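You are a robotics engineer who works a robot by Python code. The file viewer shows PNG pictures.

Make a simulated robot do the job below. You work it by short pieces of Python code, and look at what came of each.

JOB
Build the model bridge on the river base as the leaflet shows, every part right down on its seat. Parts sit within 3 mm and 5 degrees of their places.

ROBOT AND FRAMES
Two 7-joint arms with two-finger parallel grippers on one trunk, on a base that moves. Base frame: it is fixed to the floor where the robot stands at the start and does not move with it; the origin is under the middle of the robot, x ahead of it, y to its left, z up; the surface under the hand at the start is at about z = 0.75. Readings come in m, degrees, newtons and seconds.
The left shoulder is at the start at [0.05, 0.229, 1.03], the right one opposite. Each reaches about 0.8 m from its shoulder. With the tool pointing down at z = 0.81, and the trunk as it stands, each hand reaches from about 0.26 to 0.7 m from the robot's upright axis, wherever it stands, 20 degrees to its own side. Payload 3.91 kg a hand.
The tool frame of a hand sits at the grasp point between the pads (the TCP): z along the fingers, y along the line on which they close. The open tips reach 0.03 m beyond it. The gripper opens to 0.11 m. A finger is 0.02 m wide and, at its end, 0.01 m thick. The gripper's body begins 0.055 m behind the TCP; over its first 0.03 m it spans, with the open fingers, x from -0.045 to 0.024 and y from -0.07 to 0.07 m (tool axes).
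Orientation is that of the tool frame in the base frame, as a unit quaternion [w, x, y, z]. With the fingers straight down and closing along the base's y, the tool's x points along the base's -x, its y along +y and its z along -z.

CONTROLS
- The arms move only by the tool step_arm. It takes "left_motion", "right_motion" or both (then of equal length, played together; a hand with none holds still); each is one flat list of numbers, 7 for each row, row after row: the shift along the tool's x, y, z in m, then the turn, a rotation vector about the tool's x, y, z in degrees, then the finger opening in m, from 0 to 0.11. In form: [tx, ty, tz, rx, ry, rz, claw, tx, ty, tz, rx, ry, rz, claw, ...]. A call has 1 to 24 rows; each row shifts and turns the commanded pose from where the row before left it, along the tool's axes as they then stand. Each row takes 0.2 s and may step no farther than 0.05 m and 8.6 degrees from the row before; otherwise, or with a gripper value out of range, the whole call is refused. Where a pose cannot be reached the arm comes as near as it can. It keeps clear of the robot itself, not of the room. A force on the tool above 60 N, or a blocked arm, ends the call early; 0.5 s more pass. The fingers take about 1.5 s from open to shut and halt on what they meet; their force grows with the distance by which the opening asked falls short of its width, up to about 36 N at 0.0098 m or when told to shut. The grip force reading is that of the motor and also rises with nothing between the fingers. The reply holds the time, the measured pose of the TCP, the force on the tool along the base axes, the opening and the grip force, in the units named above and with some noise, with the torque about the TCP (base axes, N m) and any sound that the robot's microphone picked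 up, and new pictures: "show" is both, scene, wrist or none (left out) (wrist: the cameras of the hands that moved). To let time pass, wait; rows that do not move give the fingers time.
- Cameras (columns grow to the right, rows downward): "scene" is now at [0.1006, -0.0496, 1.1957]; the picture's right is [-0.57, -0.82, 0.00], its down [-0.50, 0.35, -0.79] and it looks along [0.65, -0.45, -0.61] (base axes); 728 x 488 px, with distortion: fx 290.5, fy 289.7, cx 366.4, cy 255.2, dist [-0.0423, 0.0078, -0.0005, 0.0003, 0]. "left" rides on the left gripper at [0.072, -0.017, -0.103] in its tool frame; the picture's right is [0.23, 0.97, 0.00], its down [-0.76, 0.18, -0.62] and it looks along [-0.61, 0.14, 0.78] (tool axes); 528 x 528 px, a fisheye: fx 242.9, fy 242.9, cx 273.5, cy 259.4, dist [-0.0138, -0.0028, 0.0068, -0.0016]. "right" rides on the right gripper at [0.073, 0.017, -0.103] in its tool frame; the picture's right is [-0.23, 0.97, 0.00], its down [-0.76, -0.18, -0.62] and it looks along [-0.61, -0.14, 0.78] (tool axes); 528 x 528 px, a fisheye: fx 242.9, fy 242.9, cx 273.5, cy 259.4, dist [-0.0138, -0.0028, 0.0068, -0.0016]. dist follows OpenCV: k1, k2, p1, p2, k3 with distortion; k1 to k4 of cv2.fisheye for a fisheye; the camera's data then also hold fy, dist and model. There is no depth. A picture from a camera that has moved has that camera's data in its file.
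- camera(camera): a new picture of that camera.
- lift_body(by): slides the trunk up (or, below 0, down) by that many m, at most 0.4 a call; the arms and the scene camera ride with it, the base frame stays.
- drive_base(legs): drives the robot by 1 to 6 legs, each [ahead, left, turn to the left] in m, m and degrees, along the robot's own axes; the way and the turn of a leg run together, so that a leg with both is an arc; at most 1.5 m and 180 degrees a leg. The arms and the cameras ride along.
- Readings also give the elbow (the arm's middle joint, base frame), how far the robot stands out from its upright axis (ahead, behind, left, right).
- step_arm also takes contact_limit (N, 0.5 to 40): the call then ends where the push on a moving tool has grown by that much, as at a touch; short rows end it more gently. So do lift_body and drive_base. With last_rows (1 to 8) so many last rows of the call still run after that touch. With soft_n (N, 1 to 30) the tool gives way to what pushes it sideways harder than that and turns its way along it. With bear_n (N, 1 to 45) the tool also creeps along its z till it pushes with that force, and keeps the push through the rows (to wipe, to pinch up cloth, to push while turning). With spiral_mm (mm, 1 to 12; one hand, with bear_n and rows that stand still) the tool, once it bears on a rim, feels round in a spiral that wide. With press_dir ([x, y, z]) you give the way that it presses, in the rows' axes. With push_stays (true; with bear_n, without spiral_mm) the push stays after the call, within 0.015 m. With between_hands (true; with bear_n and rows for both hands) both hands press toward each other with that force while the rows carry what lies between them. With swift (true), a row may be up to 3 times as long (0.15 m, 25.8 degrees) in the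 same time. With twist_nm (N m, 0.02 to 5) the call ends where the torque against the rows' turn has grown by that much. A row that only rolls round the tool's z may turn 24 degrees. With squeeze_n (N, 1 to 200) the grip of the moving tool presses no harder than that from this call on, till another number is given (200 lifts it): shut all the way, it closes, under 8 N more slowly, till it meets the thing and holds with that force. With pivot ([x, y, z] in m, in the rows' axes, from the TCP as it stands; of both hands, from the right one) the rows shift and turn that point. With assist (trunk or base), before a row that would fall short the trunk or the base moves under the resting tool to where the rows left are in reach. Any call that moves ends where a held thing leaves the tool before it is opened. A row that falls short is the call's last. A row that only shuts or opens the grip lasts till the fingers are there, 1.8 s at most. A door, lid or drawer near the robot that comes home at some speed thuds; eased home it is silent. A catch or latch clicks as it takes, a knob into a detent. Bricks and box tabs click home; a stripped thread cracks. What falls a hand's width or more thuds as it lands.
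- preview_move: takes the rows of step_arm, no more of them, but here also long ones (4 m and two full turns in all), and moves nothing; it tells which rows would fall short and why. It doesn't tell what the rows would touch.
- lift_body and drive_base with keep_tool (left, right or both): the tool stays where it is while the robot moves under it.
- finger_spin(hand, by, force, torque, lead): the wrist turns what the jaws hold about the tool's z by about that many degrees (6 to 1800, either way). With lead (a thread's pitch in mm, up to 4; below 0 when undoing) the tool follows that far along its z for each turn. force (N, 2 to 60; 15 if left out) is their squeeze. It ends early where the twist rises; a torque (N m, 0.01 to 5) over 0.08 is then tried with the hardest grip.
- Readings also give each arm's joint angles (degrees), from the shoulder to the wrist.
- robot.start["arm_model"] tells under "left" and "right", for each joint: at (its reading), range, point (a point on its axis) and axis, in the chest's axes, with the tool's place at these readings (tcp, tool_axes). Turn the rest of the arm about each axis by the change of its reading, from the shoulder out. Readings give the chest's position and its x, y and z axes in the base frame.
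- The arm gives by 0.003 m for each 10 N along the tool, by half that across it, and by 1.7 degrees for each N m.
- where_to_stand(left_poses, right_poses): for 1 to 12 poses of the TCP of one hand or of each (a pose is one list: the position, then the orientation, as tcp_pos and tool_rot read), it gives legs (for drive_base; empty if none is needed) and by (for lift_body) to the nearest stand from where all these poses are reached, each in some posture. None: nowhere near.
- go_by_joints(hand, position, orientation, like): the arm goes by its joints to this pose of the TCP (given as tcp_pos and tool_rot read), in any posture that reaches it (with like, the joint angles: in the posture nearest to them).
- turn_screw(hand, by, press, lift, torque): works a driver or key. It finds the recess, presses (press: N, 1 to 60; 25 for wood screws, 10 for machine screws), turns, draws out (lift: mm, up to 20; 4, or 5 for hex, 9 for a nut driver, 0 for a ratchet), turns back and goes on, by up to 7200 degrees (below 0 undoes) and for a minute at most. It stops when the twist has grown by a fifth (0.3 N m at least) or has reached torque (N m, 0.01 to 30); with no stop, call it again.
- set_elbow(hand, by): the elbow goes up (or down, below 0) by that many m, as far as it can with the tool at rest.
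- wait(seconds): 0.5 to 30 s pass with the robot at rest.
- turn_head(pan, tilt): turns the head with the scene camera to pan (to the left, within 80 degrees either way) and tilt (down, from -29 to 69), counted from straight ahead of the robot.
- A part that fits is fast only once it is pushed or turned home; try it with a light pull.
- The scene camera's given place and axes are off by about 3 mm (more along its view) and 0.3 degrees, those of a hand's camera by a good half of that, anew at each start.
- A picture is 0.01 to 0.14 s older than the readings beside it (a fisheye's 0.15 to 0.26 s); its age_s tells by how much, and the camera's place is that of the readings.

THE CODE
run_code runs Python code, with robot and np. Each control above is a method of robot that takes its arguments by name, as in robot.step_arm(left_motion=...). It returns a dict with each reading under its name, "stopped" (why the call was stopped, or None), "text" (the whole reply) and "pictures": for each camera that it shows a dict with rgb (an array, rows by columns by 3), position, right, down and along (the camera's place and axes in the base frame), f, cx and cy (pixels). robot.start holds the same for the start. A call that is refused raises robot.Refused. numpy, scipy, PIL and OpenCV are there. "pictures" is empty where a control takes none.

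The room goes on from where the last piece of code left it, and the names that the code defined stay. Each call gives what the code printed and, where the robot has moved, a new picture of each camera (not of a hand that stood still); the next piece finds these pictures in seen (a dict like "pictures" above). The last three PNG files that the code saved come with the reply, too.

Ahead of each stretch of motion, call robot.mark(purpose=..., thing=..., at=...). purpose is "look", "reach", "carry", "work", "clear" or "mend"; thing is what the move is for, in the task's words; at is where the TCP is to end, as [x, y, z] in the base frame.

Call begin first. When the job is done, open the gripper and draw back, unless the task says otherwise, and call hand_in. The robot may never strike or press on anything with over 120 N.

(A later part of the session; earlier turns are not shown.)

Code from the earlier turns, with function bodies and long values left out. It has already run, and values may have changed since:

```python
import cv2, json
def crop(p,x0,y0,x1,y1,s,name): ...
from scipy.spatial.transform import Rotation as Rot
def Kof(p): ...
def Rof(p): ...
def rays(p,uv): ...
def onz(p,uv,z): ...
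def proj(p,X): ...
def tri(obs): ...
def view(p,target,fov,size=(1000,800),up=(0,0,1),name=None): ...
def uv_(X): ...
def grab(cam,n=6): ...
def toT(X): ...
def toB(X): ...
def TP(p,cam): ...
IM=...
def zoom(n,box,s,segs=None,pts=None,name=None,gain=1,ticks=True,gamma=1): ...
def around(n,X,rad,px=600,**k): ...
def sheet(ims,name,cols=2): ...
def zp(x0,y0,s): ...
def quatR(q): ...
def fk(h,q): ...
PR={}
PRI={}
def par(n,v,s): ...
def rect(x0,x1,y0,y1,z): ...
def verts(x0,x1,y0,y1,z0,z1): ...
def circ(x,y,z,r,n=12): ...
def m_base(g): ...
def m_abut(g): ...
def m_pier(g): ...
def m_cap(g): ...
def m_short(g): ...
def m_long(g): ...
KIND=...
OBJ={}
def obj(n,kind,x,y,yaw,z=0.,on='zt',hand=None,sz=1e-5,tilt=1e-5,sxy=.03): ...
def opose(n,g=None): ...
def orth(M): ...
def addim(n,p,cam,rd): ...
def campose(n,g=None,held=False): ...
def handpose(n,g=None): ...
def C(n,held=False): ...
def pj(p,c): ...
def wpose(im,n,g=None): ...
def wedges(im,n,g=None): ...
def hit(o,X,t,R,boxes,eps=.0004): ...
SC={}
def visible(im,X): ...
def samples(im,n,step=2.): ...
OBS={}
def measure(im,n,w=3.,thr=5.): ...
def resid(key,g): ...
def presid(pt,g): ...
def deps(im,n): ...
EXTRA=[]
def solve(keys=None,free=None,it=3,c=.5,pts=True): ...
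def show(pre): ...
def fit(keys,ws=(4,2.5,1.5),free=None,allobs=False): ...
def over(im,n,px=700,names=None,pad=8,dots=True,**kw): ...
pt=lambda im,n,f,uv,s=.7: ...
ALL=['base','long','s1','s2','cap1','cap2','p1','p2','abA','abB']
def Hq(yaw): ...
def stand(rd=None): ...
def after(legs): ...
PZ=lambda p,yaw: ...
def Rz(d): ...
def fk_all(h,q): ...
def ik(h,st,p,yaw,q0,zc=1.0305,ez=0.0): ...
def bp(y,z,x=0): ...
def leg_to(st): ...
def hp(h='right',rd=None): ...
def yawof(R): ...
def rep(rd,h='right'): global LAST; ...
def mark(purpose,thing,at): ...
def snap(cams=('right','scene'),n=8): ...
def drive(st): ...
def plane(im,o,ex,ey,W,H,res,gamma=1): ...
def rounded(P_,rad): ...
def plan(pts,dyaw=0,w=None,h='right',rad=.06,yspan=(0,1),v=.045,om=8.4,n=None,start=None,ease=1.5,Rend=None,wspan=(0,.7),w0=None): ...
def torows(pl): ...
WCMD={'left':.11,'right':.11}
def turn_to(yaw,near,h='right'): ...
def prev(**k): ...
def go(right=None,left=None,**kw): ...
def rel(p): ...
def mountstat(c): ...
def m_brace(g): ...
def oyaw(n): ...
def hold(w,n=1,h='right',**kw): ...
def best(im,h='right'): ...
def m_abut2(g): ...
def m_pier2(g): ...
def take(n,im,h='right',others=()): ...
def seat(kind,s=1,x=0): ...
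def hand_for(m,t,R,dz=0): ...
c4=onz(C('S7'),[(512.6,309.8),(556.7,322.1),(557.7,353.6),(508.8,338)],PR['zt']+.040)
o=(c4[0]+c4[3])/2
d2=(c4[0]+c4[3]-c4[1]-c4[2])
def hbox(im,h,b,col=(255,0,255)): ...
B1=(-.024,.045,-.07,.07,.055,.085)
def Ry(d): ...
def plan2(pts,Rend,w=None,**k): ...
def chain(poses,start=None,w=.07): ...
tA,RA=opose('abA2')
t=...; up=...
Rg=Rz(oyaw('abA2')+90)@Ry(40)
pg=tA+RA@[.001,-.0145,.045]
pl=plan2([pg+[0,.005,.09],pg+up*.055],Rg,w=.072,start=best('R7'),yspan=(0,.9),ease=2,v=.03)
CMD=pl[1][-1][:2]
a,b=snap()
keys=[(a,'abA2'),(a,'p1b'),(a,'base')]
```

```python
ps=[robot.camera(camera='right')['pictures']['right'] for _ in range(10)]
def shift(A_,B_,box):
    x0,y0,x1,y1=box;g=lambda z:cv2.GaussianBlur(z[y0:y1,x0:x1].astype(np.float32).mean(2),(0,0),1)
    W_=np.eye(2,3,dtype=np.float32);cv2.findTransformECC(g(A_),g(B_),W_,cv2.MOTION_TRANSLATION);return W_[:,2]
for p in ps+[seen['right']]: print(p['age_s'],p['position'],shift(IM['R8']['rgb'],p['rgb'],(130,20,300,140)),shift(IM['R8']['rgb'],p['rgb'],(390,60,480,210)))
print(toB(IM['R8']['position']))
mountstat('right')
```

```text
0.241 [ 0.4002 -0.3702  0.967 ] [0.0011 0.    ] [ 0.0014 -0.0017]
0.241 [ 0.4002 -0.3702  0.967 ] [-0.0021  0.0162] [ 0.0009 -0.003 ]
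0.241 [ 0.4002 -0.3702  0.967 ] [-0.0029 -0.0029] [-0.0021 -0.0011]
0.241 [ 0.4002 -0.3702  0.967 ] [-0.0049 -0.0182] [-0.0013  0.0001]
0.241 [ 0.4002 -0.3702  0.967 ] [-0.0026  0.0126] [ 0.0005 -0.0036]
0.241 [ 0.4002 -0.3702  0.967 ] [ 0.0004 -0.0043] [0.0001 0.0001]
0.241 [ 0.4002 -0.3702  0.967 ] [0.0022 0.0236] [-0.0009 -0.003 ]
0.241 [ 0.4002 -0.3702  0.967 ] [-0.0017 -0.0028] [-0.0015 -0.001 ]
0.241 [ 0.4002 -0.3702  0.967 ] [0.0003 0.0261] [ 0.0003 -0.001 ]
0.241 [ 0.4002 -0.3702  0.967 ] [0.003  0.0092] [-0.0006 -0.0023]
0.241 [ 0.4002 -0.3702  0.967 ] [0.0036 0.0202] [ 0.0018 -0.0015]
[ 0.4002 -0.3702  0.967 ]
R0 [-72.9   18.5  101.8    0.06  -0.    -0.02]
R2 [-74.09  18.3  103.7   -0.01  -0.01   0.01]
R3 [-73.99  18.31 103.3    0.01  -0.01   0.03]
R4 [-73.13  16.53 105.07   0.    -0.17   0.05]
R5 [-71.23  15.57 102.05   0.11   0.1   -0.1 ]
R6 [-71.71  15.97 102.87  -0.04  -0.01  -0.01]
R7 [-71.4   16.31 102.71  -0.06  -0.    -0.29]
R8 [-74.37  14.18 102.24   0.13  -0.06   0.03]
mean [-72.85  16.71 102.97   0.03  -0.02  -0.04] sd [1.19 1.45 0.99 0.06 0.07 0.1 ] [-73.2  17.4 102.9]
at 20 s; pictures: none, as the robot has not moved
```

```python
def loosen(n,a,b):
    for i in range(6): PRI[f'{n}~{i}']=(0,a if i<3 else np.radians(b))
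for n in ('R4','R8'): loosen(n,.003,.5)
for n in ('R2','R3','L2','L3'): loosen(n,.0012,.15)
for n in ('S2','S3','R0','L0','R5','R6','R7'): loosen(n,.0008,.1)
keys=[('R8','abA2'),('R8','p1b'),('R8','base')]
fit(keys,(4,3,2),free=lambda n:n.startswith('R8~'))
allk=[k for k in OBS if k!=('R8','p1b')];OBS.pop(('R8','p1b'))
fit(allk,(1.5,1.2),allobs=True)
for p_ in ('A_','P_','B_',('scene','right'),'left',('zt','base','abA2','p1b')): show(p_)
for n in IM:
    if n[0] in 'RL' and n+'~0' in PR:
        h=IM[n]['cam'];print(n,'fit-cam',np.array([PR[f'{n}~{i}'] for i in range(3)]).round(4)*1000,np.degrees([PR[f'{n}~{i}'] for i in range(3,6)]).round(2),'fit-reading',((handpose(n)[0]-IM[n]['hands'][h][0])*1000).round(1))
sheet([over('R8','abA2',750,pad=40),over('R8','base',750,pad=20)],'a.png')
```

```text
{('R8', 'abA2'): (109, 0.17), ('R8', 'p1b'): (7, 0.09), ('R8', 'base'): (118, 0.16)}
{('S0', 'base'): (235, 0.07), ('R0', 'base'): (194, 0.14), ('L0', 'base'): (124, 0.05), ('S2', 'base'): (250, 0.08), ('R2', 'base'): (108, 0.17), ('L2', 'base'): (340, 0.1), ('S2', 'long'): (129, 0.08), ('R2', 'long'): (163, 0.13), ('S2', 's1'): (69, 0.12), ('R2', 's1'): (101, 0.14), ('R0', 's1'): (32, 0.09), ('S2', 's2'): (110, 0.09), ('R2', 's2'): (59, 0.11), ('S2', 'cap1'): (59, 0.05), ('R2', 'cap1'): (49, 0.06), ('S2', 'cap2'): (32, 0.11), ('R2', 'cap2'): (32, 0.14), ('S0', 'p1'): (43, 0.23), ('S2', 'p1'): (39, 0.21), ('R0', 'p1'): (70, 0.2), ('R2', 'p1'): (78, 0.25), ('L2', 'p1'): (69, 0.23), ('S0', 'p2'): (74, 0.22), ('S2', 'p2'): (70, 0.21), ('R2', 'p2'): (90, 0.18), ('S2', 'abA'): (55, 0.12), ('R0', 'abA'): (71, 0.13), ('L2', 'abA'): (58, 0.12), ('S2', 'abB'): (49, 0.17), ('R0', 'abB'): (30, 0.14), ('R3', 'base'): (320, 0.11), ('L3', 'base'): (252, 0.09), ('S3', 'base'): (320, 0.07), ('R3',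 'abA'): (75, 0.16), ('R3', 'abB'): (68, 0.06), ('R3', 'p1'): (79, 0.09), ('R3', 's1'): (20, 0.16), ('S3', 'abA'): (92, 0.13), ('S3', 'abB'): (143, 0.14), ('S3', 'p1'): (71, 0.11), ('S3', 's1'): (134, 0.05), ('S3', 'long'): (86, 0.14), ('R4', 'abA'): (182, 0.13), ('R4', 'abB'): (67, 0.17), ('S4', 'base'): (319, 0.06), ('R4', 'brace'): (73, 0.11), ('R3', 'brace'): (14, 0.13), ('S2', 'brace'): (12, 0.05), ('R4', 'cap2'): (52, 0.1), ('R4', 'base'): (59, 0.13), ('R5', 'abA_h'): (197, 0.18), ('R5', 'brace'): (93, 0.14), ('R5', 'abB'): (81, 0.12), ('R6', 'base'): (169, 0.1), ('S6', 'base'): (321, 0.07), ('R7', 'base'): (170, 0.16), ('S7', 'base'): (321, 0.07), ('R7', 'abA2'): (79, 0.17), ('S7', 'abA2'): (127, 0.18), ('R7', 'p1b'): (75, 0.14), ('S7', 'p1b'): (67, 0.16), ('R8', 'abA2'): (108, 0.13), ('R8', 'base'): (116, 0.1)}
A_x=28.9(0.1)  A_y=20.0(0.1)  A_h=68.5(0.2)  A_t=20.1(0.2)  A_H=80.2(0.2)
P_x=20.0(0.1)  P_y=10.1(0.1)  P_h=62.3(0.3)  P_a=11.9(0.1)  P_b=6.3(0.1)  P_H=70.7(0.3)
B_L=278.4(0.5)  B_W=88.8(0.2)  B_hb=40.9(0.3)  B_hr=30.9(0.3)  B_yb=169.7(0.3)  B_yr=245.9(0.4)  B_hm=110.3(0.3)  B_wr=28.5(0.1)  B_pw=29.3(0.1)  B_p0=204.4(0.3)  B_sl=20.3(0.1)  B_sy=109.8(0.2)  B_sw=10.3(0.1)  B_lw=1.5(0.1)
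scene0=3.0(0.7)  scene1=1.2(0.7)  scene2=-7.5(0.8)  scene3=0.27(0.06)  scene4=-0.31(0.07)  scene5=0.32(0.06)  right0=-0.8(0.2)  right1=2.5(0.4)  right2=-4.3(0.7)  right3=-0.08(0.07)  right4=0.08(0.07)  right5=-0.24(0.07)
left0=0.7(0.2)  left1=-0.3(0.4)  left2=1.7(0.7)  left3=-0.21(0.09)  left4=-0.16(0.08)  left5=0.17(0.07)
zt=749.4(0.8)  ztray=3.7(0.8)  base.x=458.6(0.5)  base.y=528.4(0.6)  base.yaw=2.02(0.07)  abA2.x=525.5(0.5)  abA2.y=113.6(0.5)  abA2.yaw=181.85(0.27)  p1b.x=601.0(0.5)  p1b.y=45.5(0.6)  p1b.yaw=52.72(0.75)
R0 fit-cam [-0.4  0.4  0.7] [-0.01 -0.08  0.05] fit-reading [-1.   1.4 -0.3]
R2 fit-cam [ 0.2 -1.1 -0.8] [ 0.14 -0.02 -0.07] fit-reading [-0.9 -0.4  0. ]
L0 fit-cam [-0.5 -0.1 -0.3] [ 0.    0.05 -0.02] fit-reading [-1.3  0.3  0.6]
L2 fit-cam [ 0.6 -0.9  0.2] [-0.04 -0.07 -0.17] fit-reading [-0.5  0.4 -0.1]
R3 fit-cam [ 0.2 -0.1 -0.1] [-0.01 -0.07 -0.08] fit-reading [-0.7  0.2  0.4]
L3 fit-cam [ 0.9 -1.3 -0. ] [-0.03 -0.04 -0.11] fit-reading [-0.1 -0.7  0.5]
R4 fit-cam [-1.2 -0.2 -0.7] [0.54 0.03 0.45] fit-reading [-1.9  0.8  1.6]
R5 fit-cam [ 0.1  0.  -0. ] [-0.02 -0.05 -0.  ] fit-reading [-1.7  1.6 -1.1]
R6 fit-cam [-0.2  0.5 -0.1] [-0.01  0.02 -0.  ] fit-reading [-2.2 -0.5 -0. ]
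R7 fit-cam [ 0.3  1.  -0.2] [ 0.04 -0.02  0.06] fit-reading [-1.6 -0.1 -0.4]
R8 fit-cam [0.6 1.5 3.2] [ 0.01  0.09 -0.3 ] fit-reading [-2.5  2.8  3.4]
at 20 s; pictures: a.png
```

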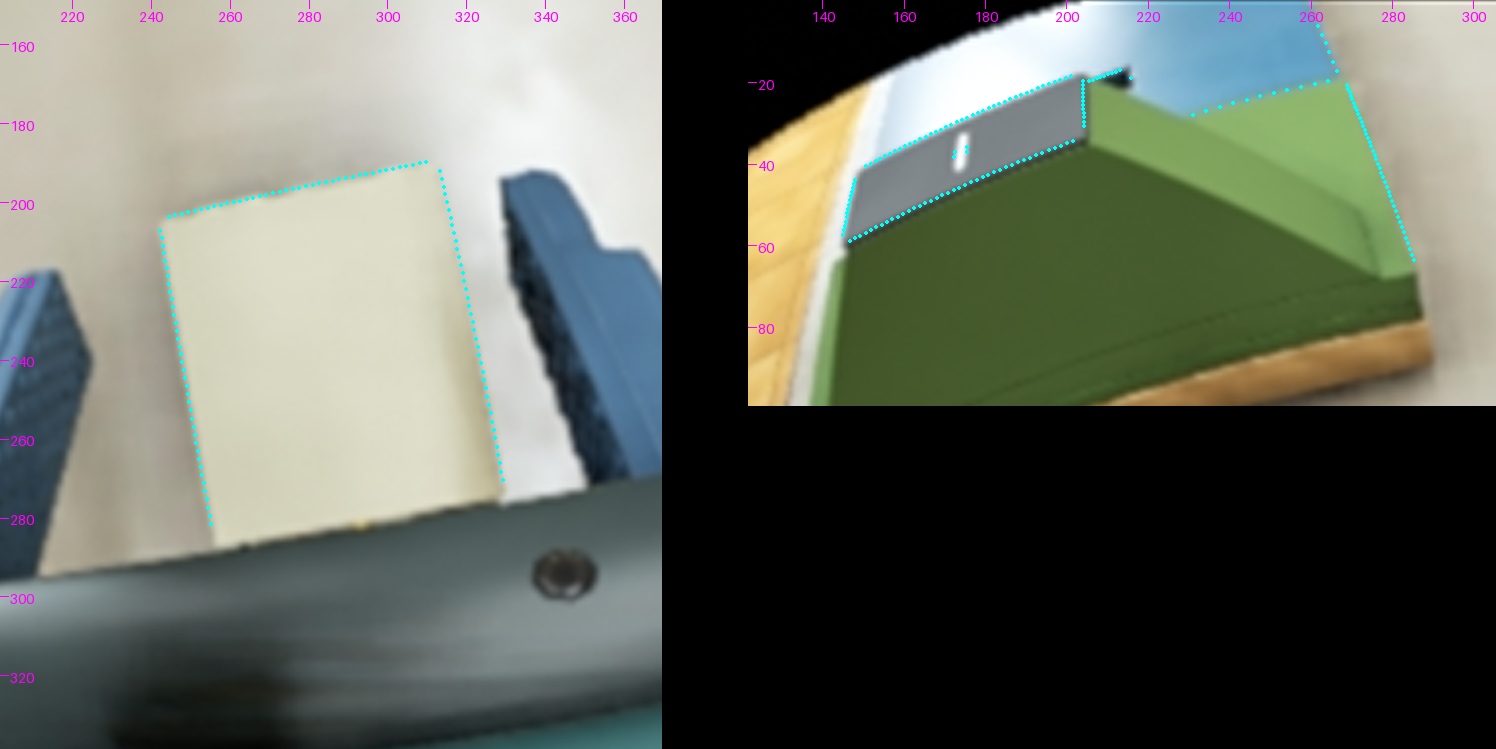

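```python
def still(pl,k=2): return (pl[0],pl[1]+[pl[1][-1]]*k)
pl=plan2([CMD[0]-up*.055+[.0005,0,0]],CMD[1],start=CMD,v=.02,ease=2)
go(right=pl);CMD=pl[1][-1][:2]
hold(0)
a,b=snap()
def take2(n,im,others=(),sx=.002):
    t,R=opose(n);th,Rh=handpose(im);tl=Rh.T@(t-th);Rl=Rh.T@R;m=n+'_h'
    e=Rot.from_matrix(Rl).as_euler('ZXY',degrees=True)
    obj(m,OBJ[n]['kind'],tl[0],0,90*np.round(e[0]/90),z=tl[2],on=None,hand='right',sz=sx,tilt=np.radians(.4),sxy=sx)
    par(m+'.rx',np.radians(e[1]),np.radians(.5));PRI[m+'.y']=(0,.0003);PRI[m+'.yaw']=(PR[m+'.yaw'],np.radians(.3))
    ALL.remove(n);ALL.append(m)
    for i in (im,*others): SC[i]=list(ALL)
    return m
fit([(a,'base')],(3,2,1.2),free=lambda n:n.startswith(a+'~'))
m=take2('abA2',a,[b])
EXTRA.append((deps(a,m)+['zt'],lambda g,a=a,m=m:(wpose(a,m,g)[0][2]-g['zt']-g['A_y'])/.0003))
fit([(a,m)],(3,2,1.2),free=lambda n:n.startswith(m));show((m,a));print(CMD[0],handpose(a)[0])
sheet([over(a,m,750,pad=20),over(b,m,750,pad=30,names=[m,'p1b'])],'a.png')
```

```text
t 21.3 stopped None | pos [0.5272 0.0677 0.7846] yaw -88.14 tilt [  1.06 -36.83] F [ 0.9  0.1 -0.6] M [-0.01 -0.03  0.01] w 0.0719 gf 0.0 q [74.5, 102.3, -98.9, 132.2, -73.6, 38.0, -48.6] elbow [ 0.38 -0.29  1.04] stand [ 0.109  0.171 29.8  ]
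   >> ["right joints allow a turn about the tool's z of: [220.0, -120.0]"]
t 22.4 stopped None | pos [0.5275 0.0676 0.7845] yaw -88.14 tilt [  1.06 -36.83] F [-0.1 -0.2 -1. ] M [-0.04  0.02 -0.04] w 0.0574 gf 36.4 q [74.4, 102.2, -99.0, 132.2, -73.6, 38.0, -48.5] elbow [ 0.38 -0.29  1.04] stand [ 0.109  0.171 29.8  ]
   >> ["right joints allow a turn about the tool's z of: [220.0, -120.0]"]
pictures ['R9', 'S9']
{('R9', 'base'): (7, 0.26)}
{('R9', 'abA2_h'): (78, 0.4)}
R9~0=0.4(0.3)  R9~1=0.0(0.5)  R9~2=0.1(0.5)  R9~3=0.00(0.06)  R9~4=-0.01(0.06)  R9~5=-0.02(0.06)  abA2_h.x=-23.8(0.2)  abA2_h.y=-0.4(0.2)  abA2_h.z=-42.1(0.3)  abA2_h.yaw=-90.03(0.28)  abA2_h.rx=-49.89(0.48)  abA2_h.ry=0.15(0.34)
[0.5262 0.0689 0.7854] [0.5259 0.067  0.7866]
at 22 s; pictures: scene, right, a.png
```

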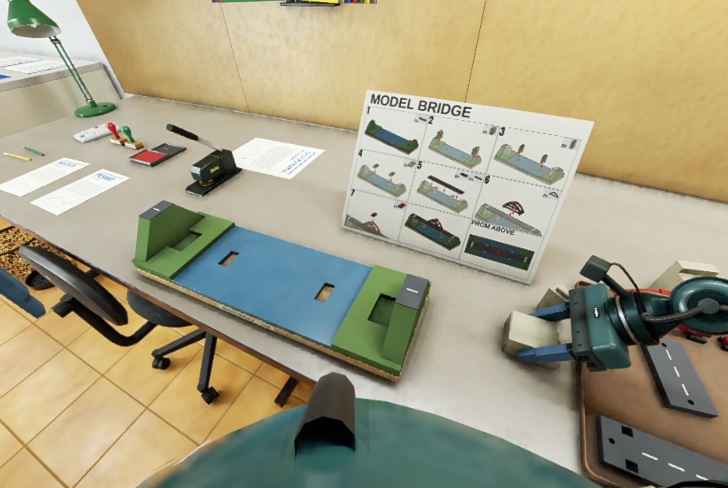

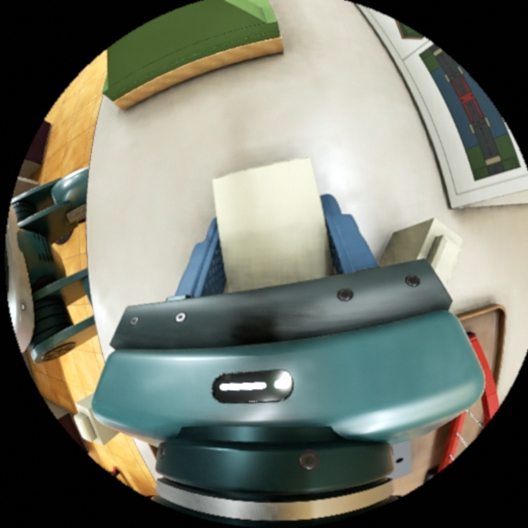

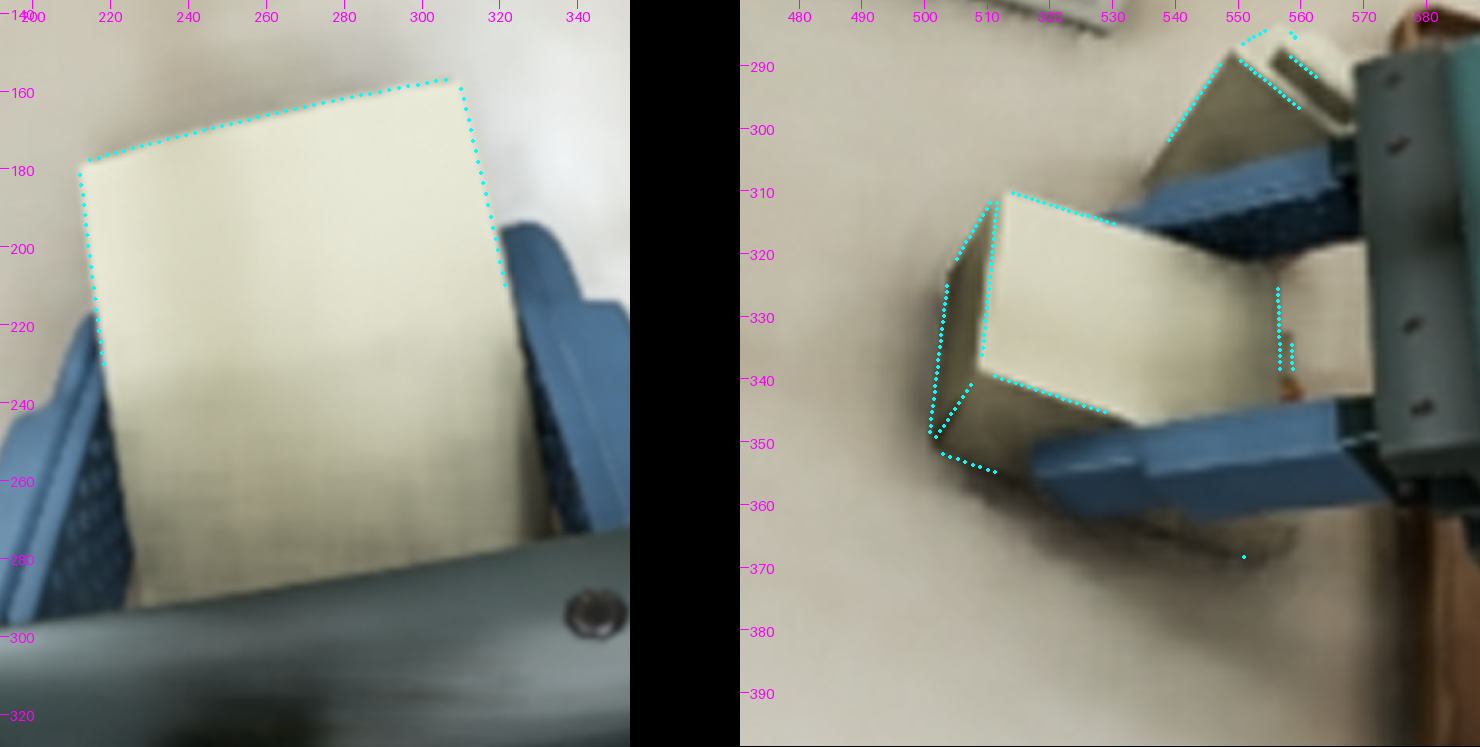

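```python
mark('mend','fallen abutment',CMD[0]+[-.006,.012,.055])
pl=still(plan2([CMD[0]+[0,0,.02],CMD[0]+[-.006,.012,.055]],CMD[1],start=CMD,v=.02,ease=2),3)
go(right=pl);CMD=pl[1][-1][:2]
a,b=snap()
fit([(a,'base')],(3,2,1.2),free=lambda n:n.startswith(a+'~'))
for w in (2,):
    measure(a,m,w);r_=resid((a,m),PR);I=OBS[(a,m)]['I'];print({int(i):round(float(np.median(r_[I==i])),2) for i in set(I)})
    r_=resid(('R9',m),PR);I=OBS[('R9',m)]['I'];print({int(i):round(float(np.median(r_[I==i])),2) for i in set(I)})
show(a);print(CMD[0],handpose(a)[0])
sheet([over(a,m,750,pad=20),over(b,m,750,pad=30,names=[m,'p1b'])],'a.png')
```

```text
t 24.2 stopped None | pos [0.5199 0.0799 0.8412] yaw -88.22 tilt [  0.92 -36.81] F [-0.4 -1.  -0.8] M [-0.03 -0.01 -0.04] w 0.0574 gf 35.8 q [77.9, 104.3, -89.6, 137.0, -71.6, 46.3, -40.2] elbow [ 0.37 -0.3   1.04] stand [ 0.109  0.171 29.8  ]
   >> ["right joints allow a turn about the tool's z of: [210.0, -130.0]"]
pictures ['R10', 'S10']
{('R10', 'base'): (119, 0.24)}
{8: -0.2, 14: -0.17, 7: 1.2}
{8: -0.26, 14: -0.01, 7: -0.09}
R10~0=1.3(0.3)  R10~1=0.9(0.4)  R10~2=0.4(0.3)  R10~3=0.03(0.05)  R10~4=-0.02(0.06)  R10~5=-0.08(0.05)
[0.5202 0.0809 0.8404] [0.5197 0.0788 0.8408]
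at 24 s; pictures: scene, right, a.png
```

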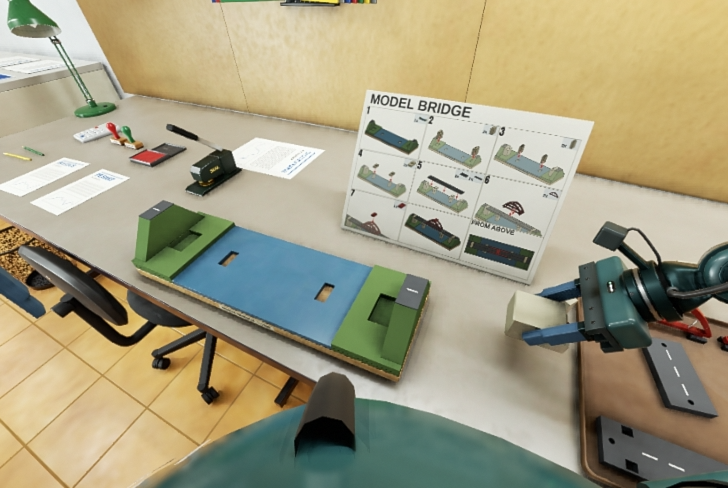

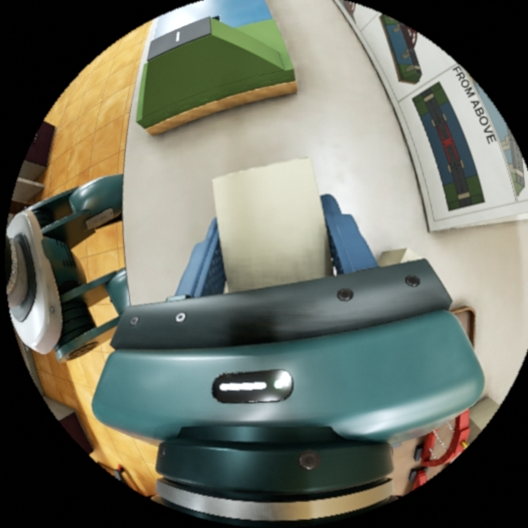

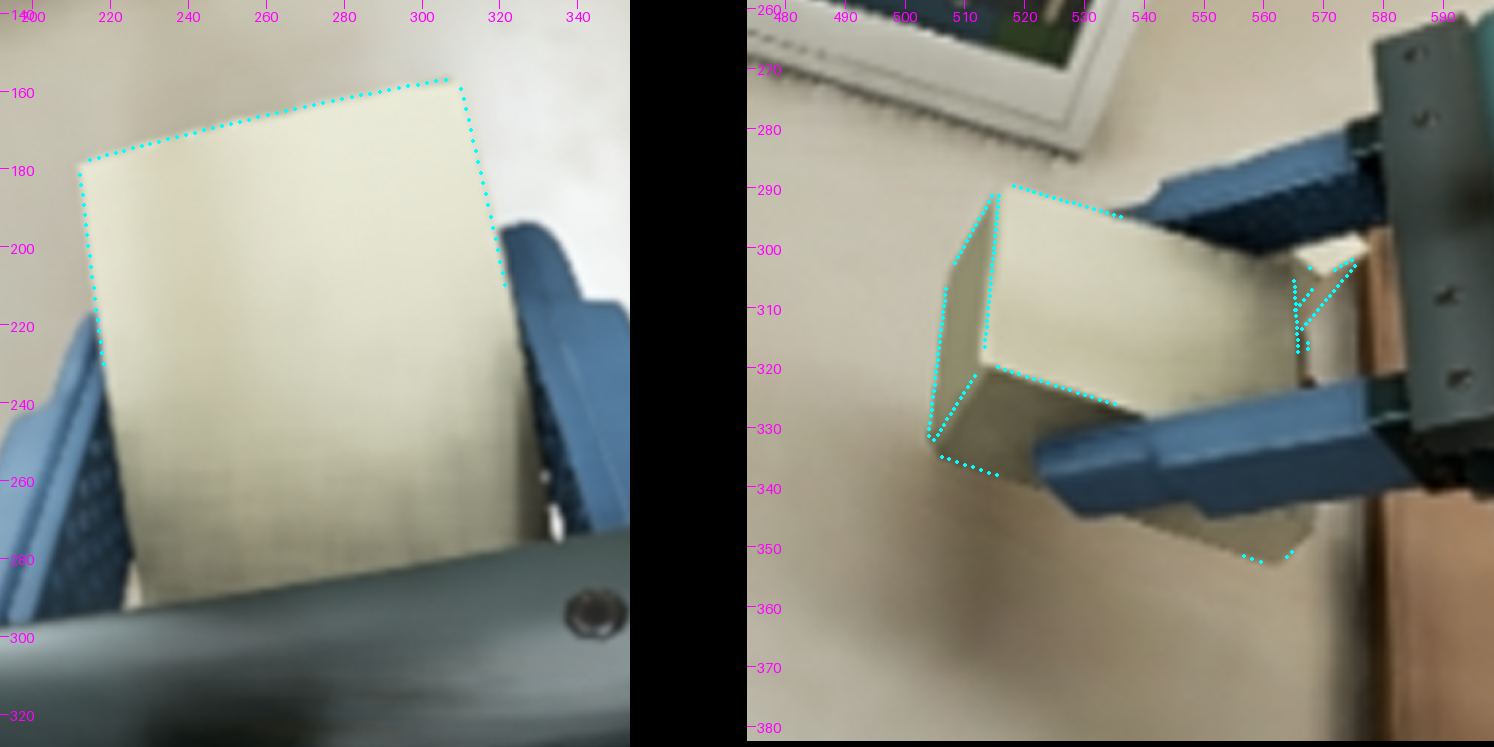

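```python
def hand_for(m,t,R,dz=0):
    tl,Rl=opose(m);Rh=R@Rl.T;return t+[0,0,dz]-Rh@tl,Rh
t,R=seat('abut',-1);ph,Rh=hand_for(m,t,R);ey_=opose('base')[1][:,1];ex_=opose('base')[1][:,0]
pre=ph+ey_*.004+up*.018
pl=still(plan2([[.505,.13,.932],[*(ph+ey_*.012)[:2],.932],pre],Rh,rad=[.07,.025],yspan=(.03,.75),start=CMD,v=.032,om=7,ease=3))
print(len(pl[1]),pre);q=robot.preview_move(right_motion=torows(pl))['text'];print(q)
if 'every row' in q:
    mark('carry','first abutment',pre)
    rd=go(right=pl);CMD=pl[1][-1][:2]
    a,b=snap()
    sheet([over(a,m,750,pad=70,names=[m,'base']),over(b,m,700,pad=30,names=[m,'base'])],'a.png')
```

```text
22 [0.4664 0.3243 0.8428]
every row is in reach
t 28.8 stopped None | pos [0.4678 0.3229 0.8429] yaw -88.23 tilt [-1.48 43.85] F [ 0.8 -0.6 -1.3] M [ 0.01 -0.01  0.01] w 0.0574 gf 35.3 q [107.0, -10.5, -127.1, 72.6, -52.7, 109.5, 6.0] elbow [0.49 0.2  1.1 ] stand [ 0.109  0.171 29.8  ]
   >> ["right joints allow a turn about the tool's z of: [170.0, -180.0]"]
pictures ['R11', 'S11']
at 29 s; pictures: scene, right, a.png
```

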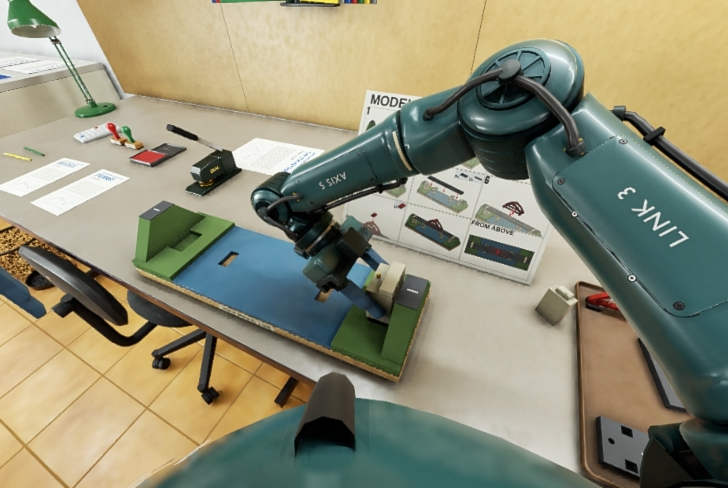

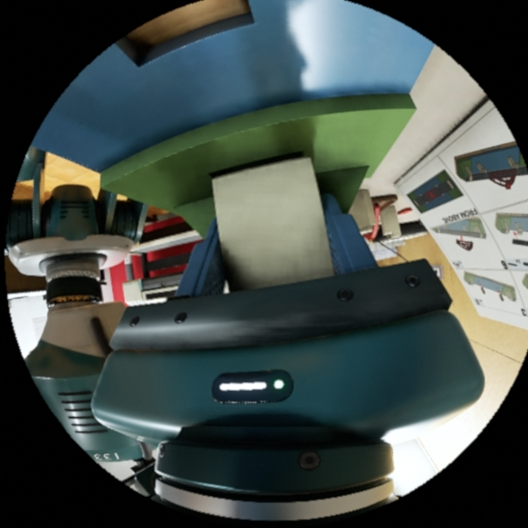

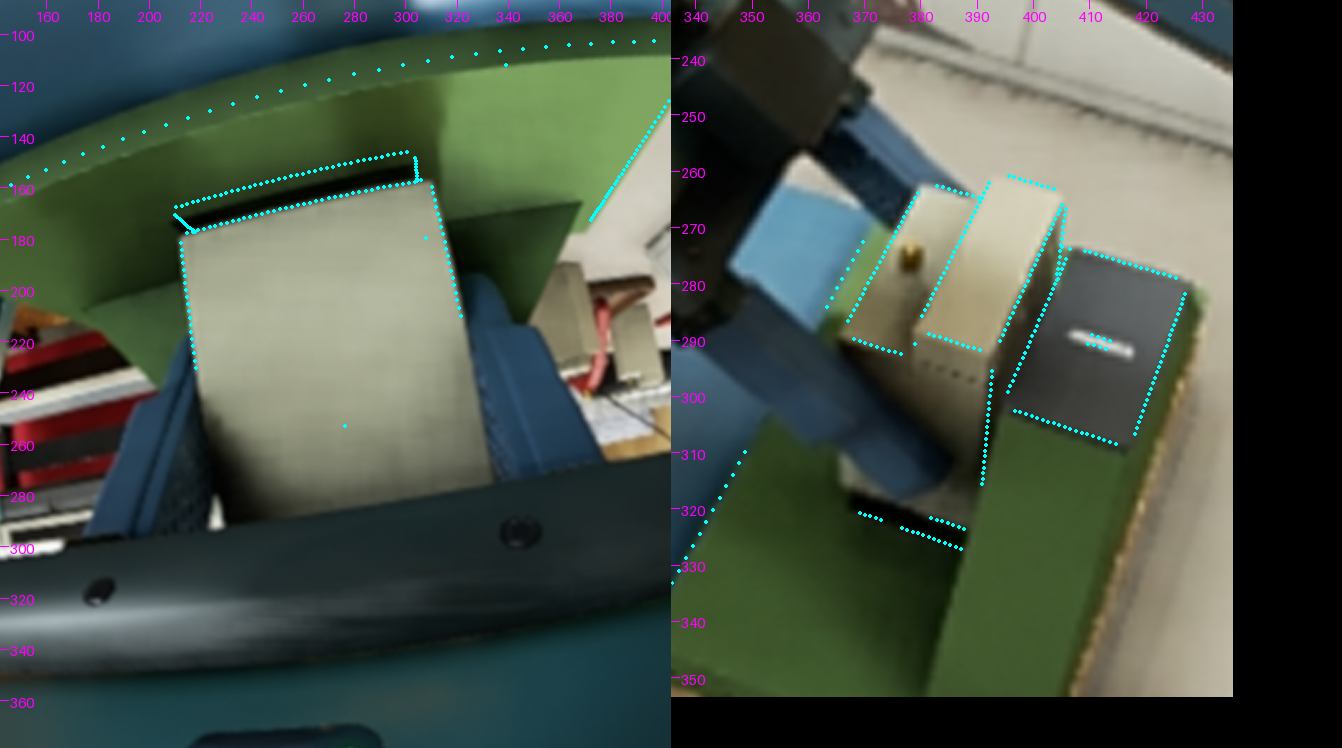

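```python
def wpose(im,n,g=None):
    t,R=opose(n,g);h=OBJ[n]['hand']
    if h:
        pr='R'+im[1:]
        th,Rh=handpose(im,g) if IM[im]['cam']==h else handpose(pr,g)
        t=th+Rh@t;R=Rh@R
    return t,R
def deps(im,n):
    pre=KIND[OBJ[n]['kind']][1];ims=(im+'~',);cams=[IM[im]['cam']]
    if OBJ[n]['hand'] and IM[im]['cam']=='scene': ims+=('R'+im[1:]+'~',);cams.append('right')
    return [k for k in PR if k.startswith(pre) or k.startswith(n+'.') or k.startswith(ims) or k in (OBJ[n]['on'] or '').split()]+[f"{c}{i}" for c in cams for i in range(6)]
for n in ('R5','R6','R7','R9','R10','R11'): loosen(n,.001,.1)
PR['R11~2']=-.002
fit([('R11','base')],(6,4,3,2),free=lambda n:n.startswith('R11~'));show('R11')
keys=[('R11','base'),('R11',m),('S11','base'),('S11',m),('S10',m),('S9',m),('R10','base'),('R9',m),('S10','base')]
fit(keys,(2,1.5,1.2),allobs=True)
def offs(im,m,t,R):
    to,Ro=wpose(im,m);Rb=opose('base')[1];d=Rb.T@(to-t);e=Rot.from_matrix(Rb.T@Ro@R.T@Rb).as_rotvec(degrees=True)
    print('offset from seat (base axes) mm',(d*1000).round(2),'deg',e.round(2));return d,e
def diag(names):
    for n in names:
        h=IM[n]['cam'];print(n,'fit-cam',np.array([PR[f'{n}~{i}'] for i in range(3)]).round(4)*1000,np.degrees([PR[f'{n}~{i}'] for i in range(3,6)]).round(2),'fit-reading',((handpose(n)[0]-IM[n]['hands'][h][0])*1000).round(1))
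for p_ in ('A_','B_',('scene','right'),('zt','base',m),'F_'): show(p_)
diag(['R5','R6','R7','R9','R10','R11'])
t,R=seat('abut',-1);offs('R11',m,t,R);print(CMD[0],handpose('R11')[0])
sheet([over('R11',m,900,pad=130,names=[m,'base']),over('S11',m,700,pad=30,names=[m,'base'])],'a.png')
```

```text
{('R11', 'base'): (186, 0.12)}
R11~0=0.7(0.1)  R11~1=1.5(0.1)  R11~2=-2.5(0.2)  R11~3=-0.02(0.08)  R11~4=-0.12(0.07)  R11~5=0.07(0.07)
{('R11', 'base'): (186, 0.14), ('R11', 'abA2_h'): (79, 0.33), ('S11', 'base'): (176, 0.09), ('S11', 'abA2_h'): (77, 0.17), ('S10', 'abA2_h'): (74, 0.16), ('S9', 'abA2_h'): (65, 0.14), ('R10', 'base'): (120, 0.07), ('R9', 'abA2_h'): (78, 0.33), ('S10', 'base'): (321, 0.07)}
A_x=29.0(0.1)  A_y=20.0(0.1)  A_h=68.3(0.2)  A_t=20.1(0.2)  A_H=80.1(0.2)
B_L=278.3(0.4)  B_W=88.8(0.1)  B_hb=41.0(0.3)  B_hr=31.0(0.3)  B_yb=169.7(0.3)  B_yr=245.8(0.4)  B_hm=110.3(0.3)  B_wr=28.5(0.1)  B_pw=29.3(0.1)  B_p0=204.3(0.3)  B_sl=20.3(0.1)  B_sy=109.8(0.2)  B_sw=10.3(0.1)  B_lw=1.5(0.1)
scene0=3.0(0.6)  scene1=1.0(0.6)  scene2=-8.1(0.8)  scene3=0.27(0.05)  scene4=-0.28(0.06)  scene5=0.33(0.05)  right0=-0.8(0.2)  right1=2.3(0.3)  right2=-4.7(0.6)  right3=-0.11(0.06)  right4=0.08(0.06)  right5=-0.19(0.06)
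zt=749.9(0.6)  ztray=3.7(0.8)  base.x=458.4(0.5)  base.y=527.9(0.5)  base.yaw=2.00(0.06)  abA2_h.x=-24.4(0.3)  abA2_h.y=-0.1(0.2)  abA2_h.z=-41.6(0.6)  abA2_h.yaw=-90.19(0.23)  abA2_h.rx=-49.91(0.26)  abA2_h.ry=0.27(0.23)
F_x=9.6(0.1)  F_o=1.0(0.2)  F_z=30.4(0.4)  F_sx=-23.3(0.6)  F_sz=63.6(0.7)  F_s1=25.2(0.3)  F_s2=45.9(0.5)
R5 fit-cam [-0.1 -0.3  0.2] [-0.01 -0.03 -0.  ] fit-reading [-1.9  1.3 -0.8]
R6 fit-cam [-0.8  0.1 -0.2] [-0.02  0.04  0.02] fit-reading [-2.7 -0.8 -0.1]
R7 fit-cam [-0.1  0.7 -0.1] [0.01 0.01 0.09] fit-reading [-2.1 -0.4 -0.3]
R9 fit-cam [ 0.2  0.6 -0.4] [ 0.   -0.01 -0.02] fit-reading [-1.8 -0.1  1.7]
R10 fit-cam [0.9 1.6 0.4] [ 0.01  0.   -0.05] fit-reading [-0.7 -0.4 -0.5]
R11 fit-cam [ 0.3  0.6 -1.7] [ 0.04 -0.13  0.02] fit-reading [ 0.8 -0.1 -1. ]
offset from seat (base axes) mm [ 3.01  3.51 16.32] deg [-0.12 -0.64 -0.19]
[0.4664 0.3243 0.8428] [0.4686 0.3228 0.8419]
at 29 s; pictures: a.png
```

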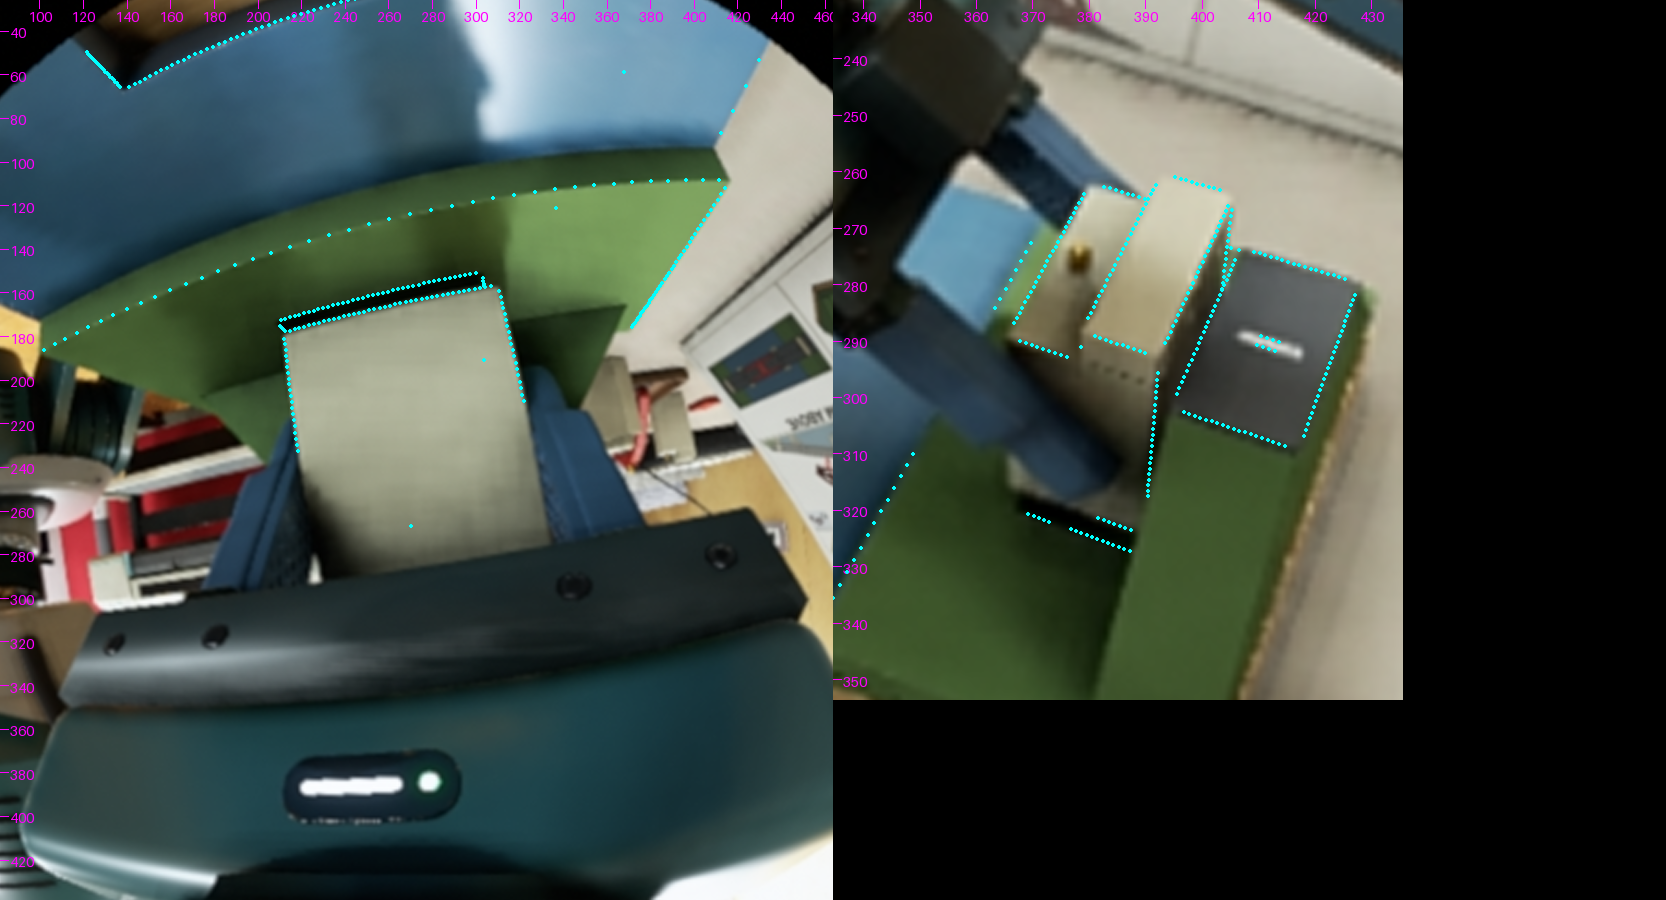

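```python
def lower(m,t,R,im,zs,limit=4,lat=2,bias=(0,0,0),**kw):
    global CMD
    pn,Rn=handpose(im);ph,Rh=hand_for(m,t,R);dR=Rh@Rn.T;d=ph-pn+np.array(bias)
    rv=Rot.from_matrix(dR).as_rotvec();out=[];z0=-d[2]
    for i,z in enumerate(zs):
        f=min(1,(i+1)/lat);out.append((CMD[0]+[d[0]*f,d[1]*f,z-z0],Rot.from_rotvec(rv*f).as_matrix()@CMD[1],WCMD['right']))
    print('corr',(d*1000).round(2),np.degrees(rv).round(2),'rows',len(out))
    rd=go(right=(CMD,out),contact_limit=limit,**kw)
    CMD=out[-1][:2]
    return rd
mark('carry','first abutment',hand_for(m,t,R)[0])
rd=lower(m,t,R,'R11',[.0155,.0145,*np.arange(.0132,-.0026,-.0014)])
a,b=snap();loosen(a,.0012,.12)
def seatfit(a,b,m,more=()):
    pn=handpose(a)[0]
    keys=[(a,'base'),(b,'base'),(b,m),(a,m)]+list(more)
    fit(keys,(4,2.5,1.5,1.2),free=lambda n:n.startswith((a+'~',b+'~')));diag([a])
for i in range(3): PR[f'{a}~{i}']=PR[f'R11~{i}']
seatfit(a,b,m);offs(a,m,t,R)
sheet([over(a,m,900,pad=130,names=[m,'base']),over(b,m,700,pad=30,names=[m,'base'])],'a.png')
```

```text
corr [ -2.43  -3.7  -16.29] [0.1  0.64 0.19] rows 14
t 30.7 stopped stopped in row 7 (right hand): the force on the tool changed by as much as was asked; the commanded pose now lies on the row's line, as far along as the tool got | pos [0.4661 0.319  0.8359] yaw -87.29 tilt [-1.65 43.82] F [ 2.8 -0.   0.5] M [-0.02 -0.05  0.  ] w 0.0574 gf 35.9 q [106.9, -10.4, -127.8, 73.9, -52.4, 107.9, 6.1] elbow [0.48 0.21 1.11] stand [ 0.109  0.171 29.8  ]
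   >> ["right joints allow a turn about the tool's z of: [170.0, -180.0]", "stopped in row 7 (right hand): the force on the tool changed by as much as was asked; the commanded pose now lies on the row's line, as far along as the tool got"]
pictures ['R12', 'S12']
{('R12', 'base'): (184, 0.26), ('S12', 'base'): (164, 0.07), ('S12', 'abA2_h'): (62, 0.12), ('R12', 'abA2_h'): (39, 0.36)}
R12 fit-cam [ 0.9 -0.3 -2.3] [-0.02 -0.09  0.1 ] fit-reading [-0.9 -0.2 -0.1]
offset from seat (base axes) mm [-0.77 -0.3  10.14] deg [ 0.02 -0.07  0.3 ]
at 31 s; pictures: scene, right, a.png
```

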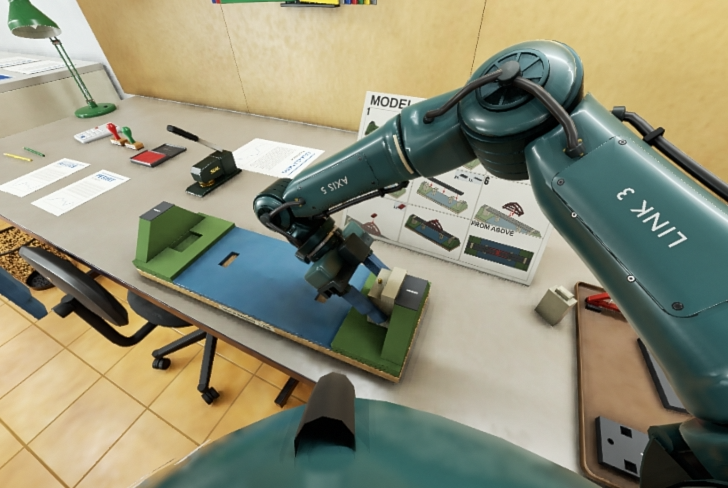

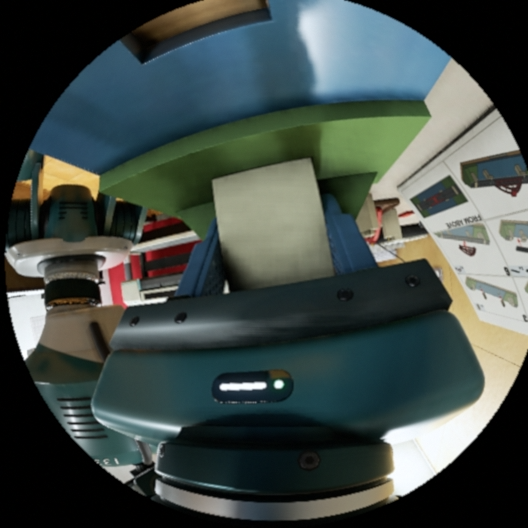

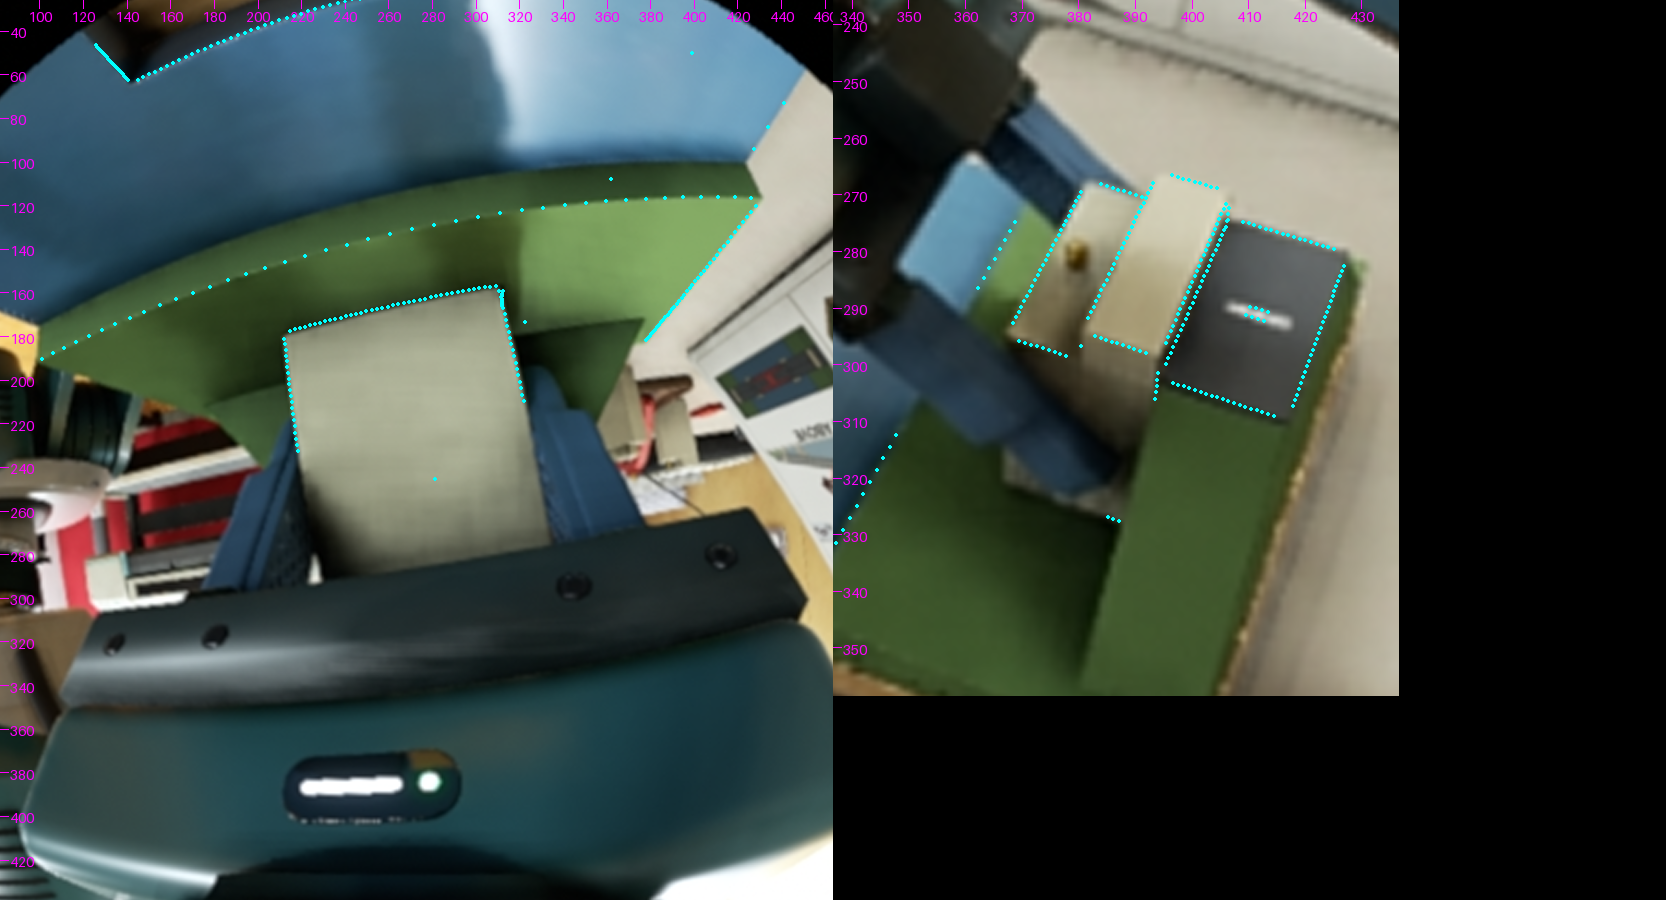

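```python
CMD=handpose(a)
rd=lower(m,t,R,a,[.0103,.0098,*np.arange(.0086,-.003,-.0014)],limit=5,lat=1,bias=(0,-.0001,0))
a0=a;a,b=snap();loosen(a,.0012,.12)
for i in range(6): PR[f'{a}~{i}']=PR[f'{a0}~{i}']
seatfit(a,b,m);offs(a,m,t,R)
sheet([over(a,m,900,pad=130,names=[m,'base']),over(b,m,700,pad=30,names=[m,'base'])],'a.png')
```

```text
corr [  0.9    0.25 -10.14] [-0.02  0.06 -0.3 ] rows 11
t 33.3 stopped stopped in row 10 (right hand): the force on the tool changed by as much as was asked; the commanded pose now lies on the row's line, as far along as the tool got | pos [0.4667 0.3187 0.8265] yaw -87.20 tilt [-1.38 44.09] F [ 0.5 -2.  -1.7] M [-0.09 -0.07  0.09] w 0.0574 gf 35.9 q [105.3, -11.1, -128.5, 72.5, -52.9, 107.9, 5.8] elbow [0.48 0.21 1.1 ] stand [ 0.109  0.171 29.8  ]
   >> ["right joints allow a turn about the tool's z of: [170.0, -180.0]", "stopped in row 10 (right hand): the force on the tool changed by as much as was asked; the commanded pose now lies on the row's line, as far along as the tool got"]
pictures ['R13', 'S13']
{('R13', 'base'): (192, 0.14), ('S13', 'base'): (172, 0.09), ('S13', 'abA2_h'): (60, 0.11), ('R13', 'abA2_h'): (29, 0.38)}
R13 fit-cam [ 0.2  1.9 -1.1] [-0.07  0.05 -0.04] fit-reading [-0.7  1.3 -0. ]
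offset from seat (base axes) mm [-0.34  0.5   1.  ] deg [-0.52  0.23 -0.02]
at 33 s; pictures: scene, right, a.png
```

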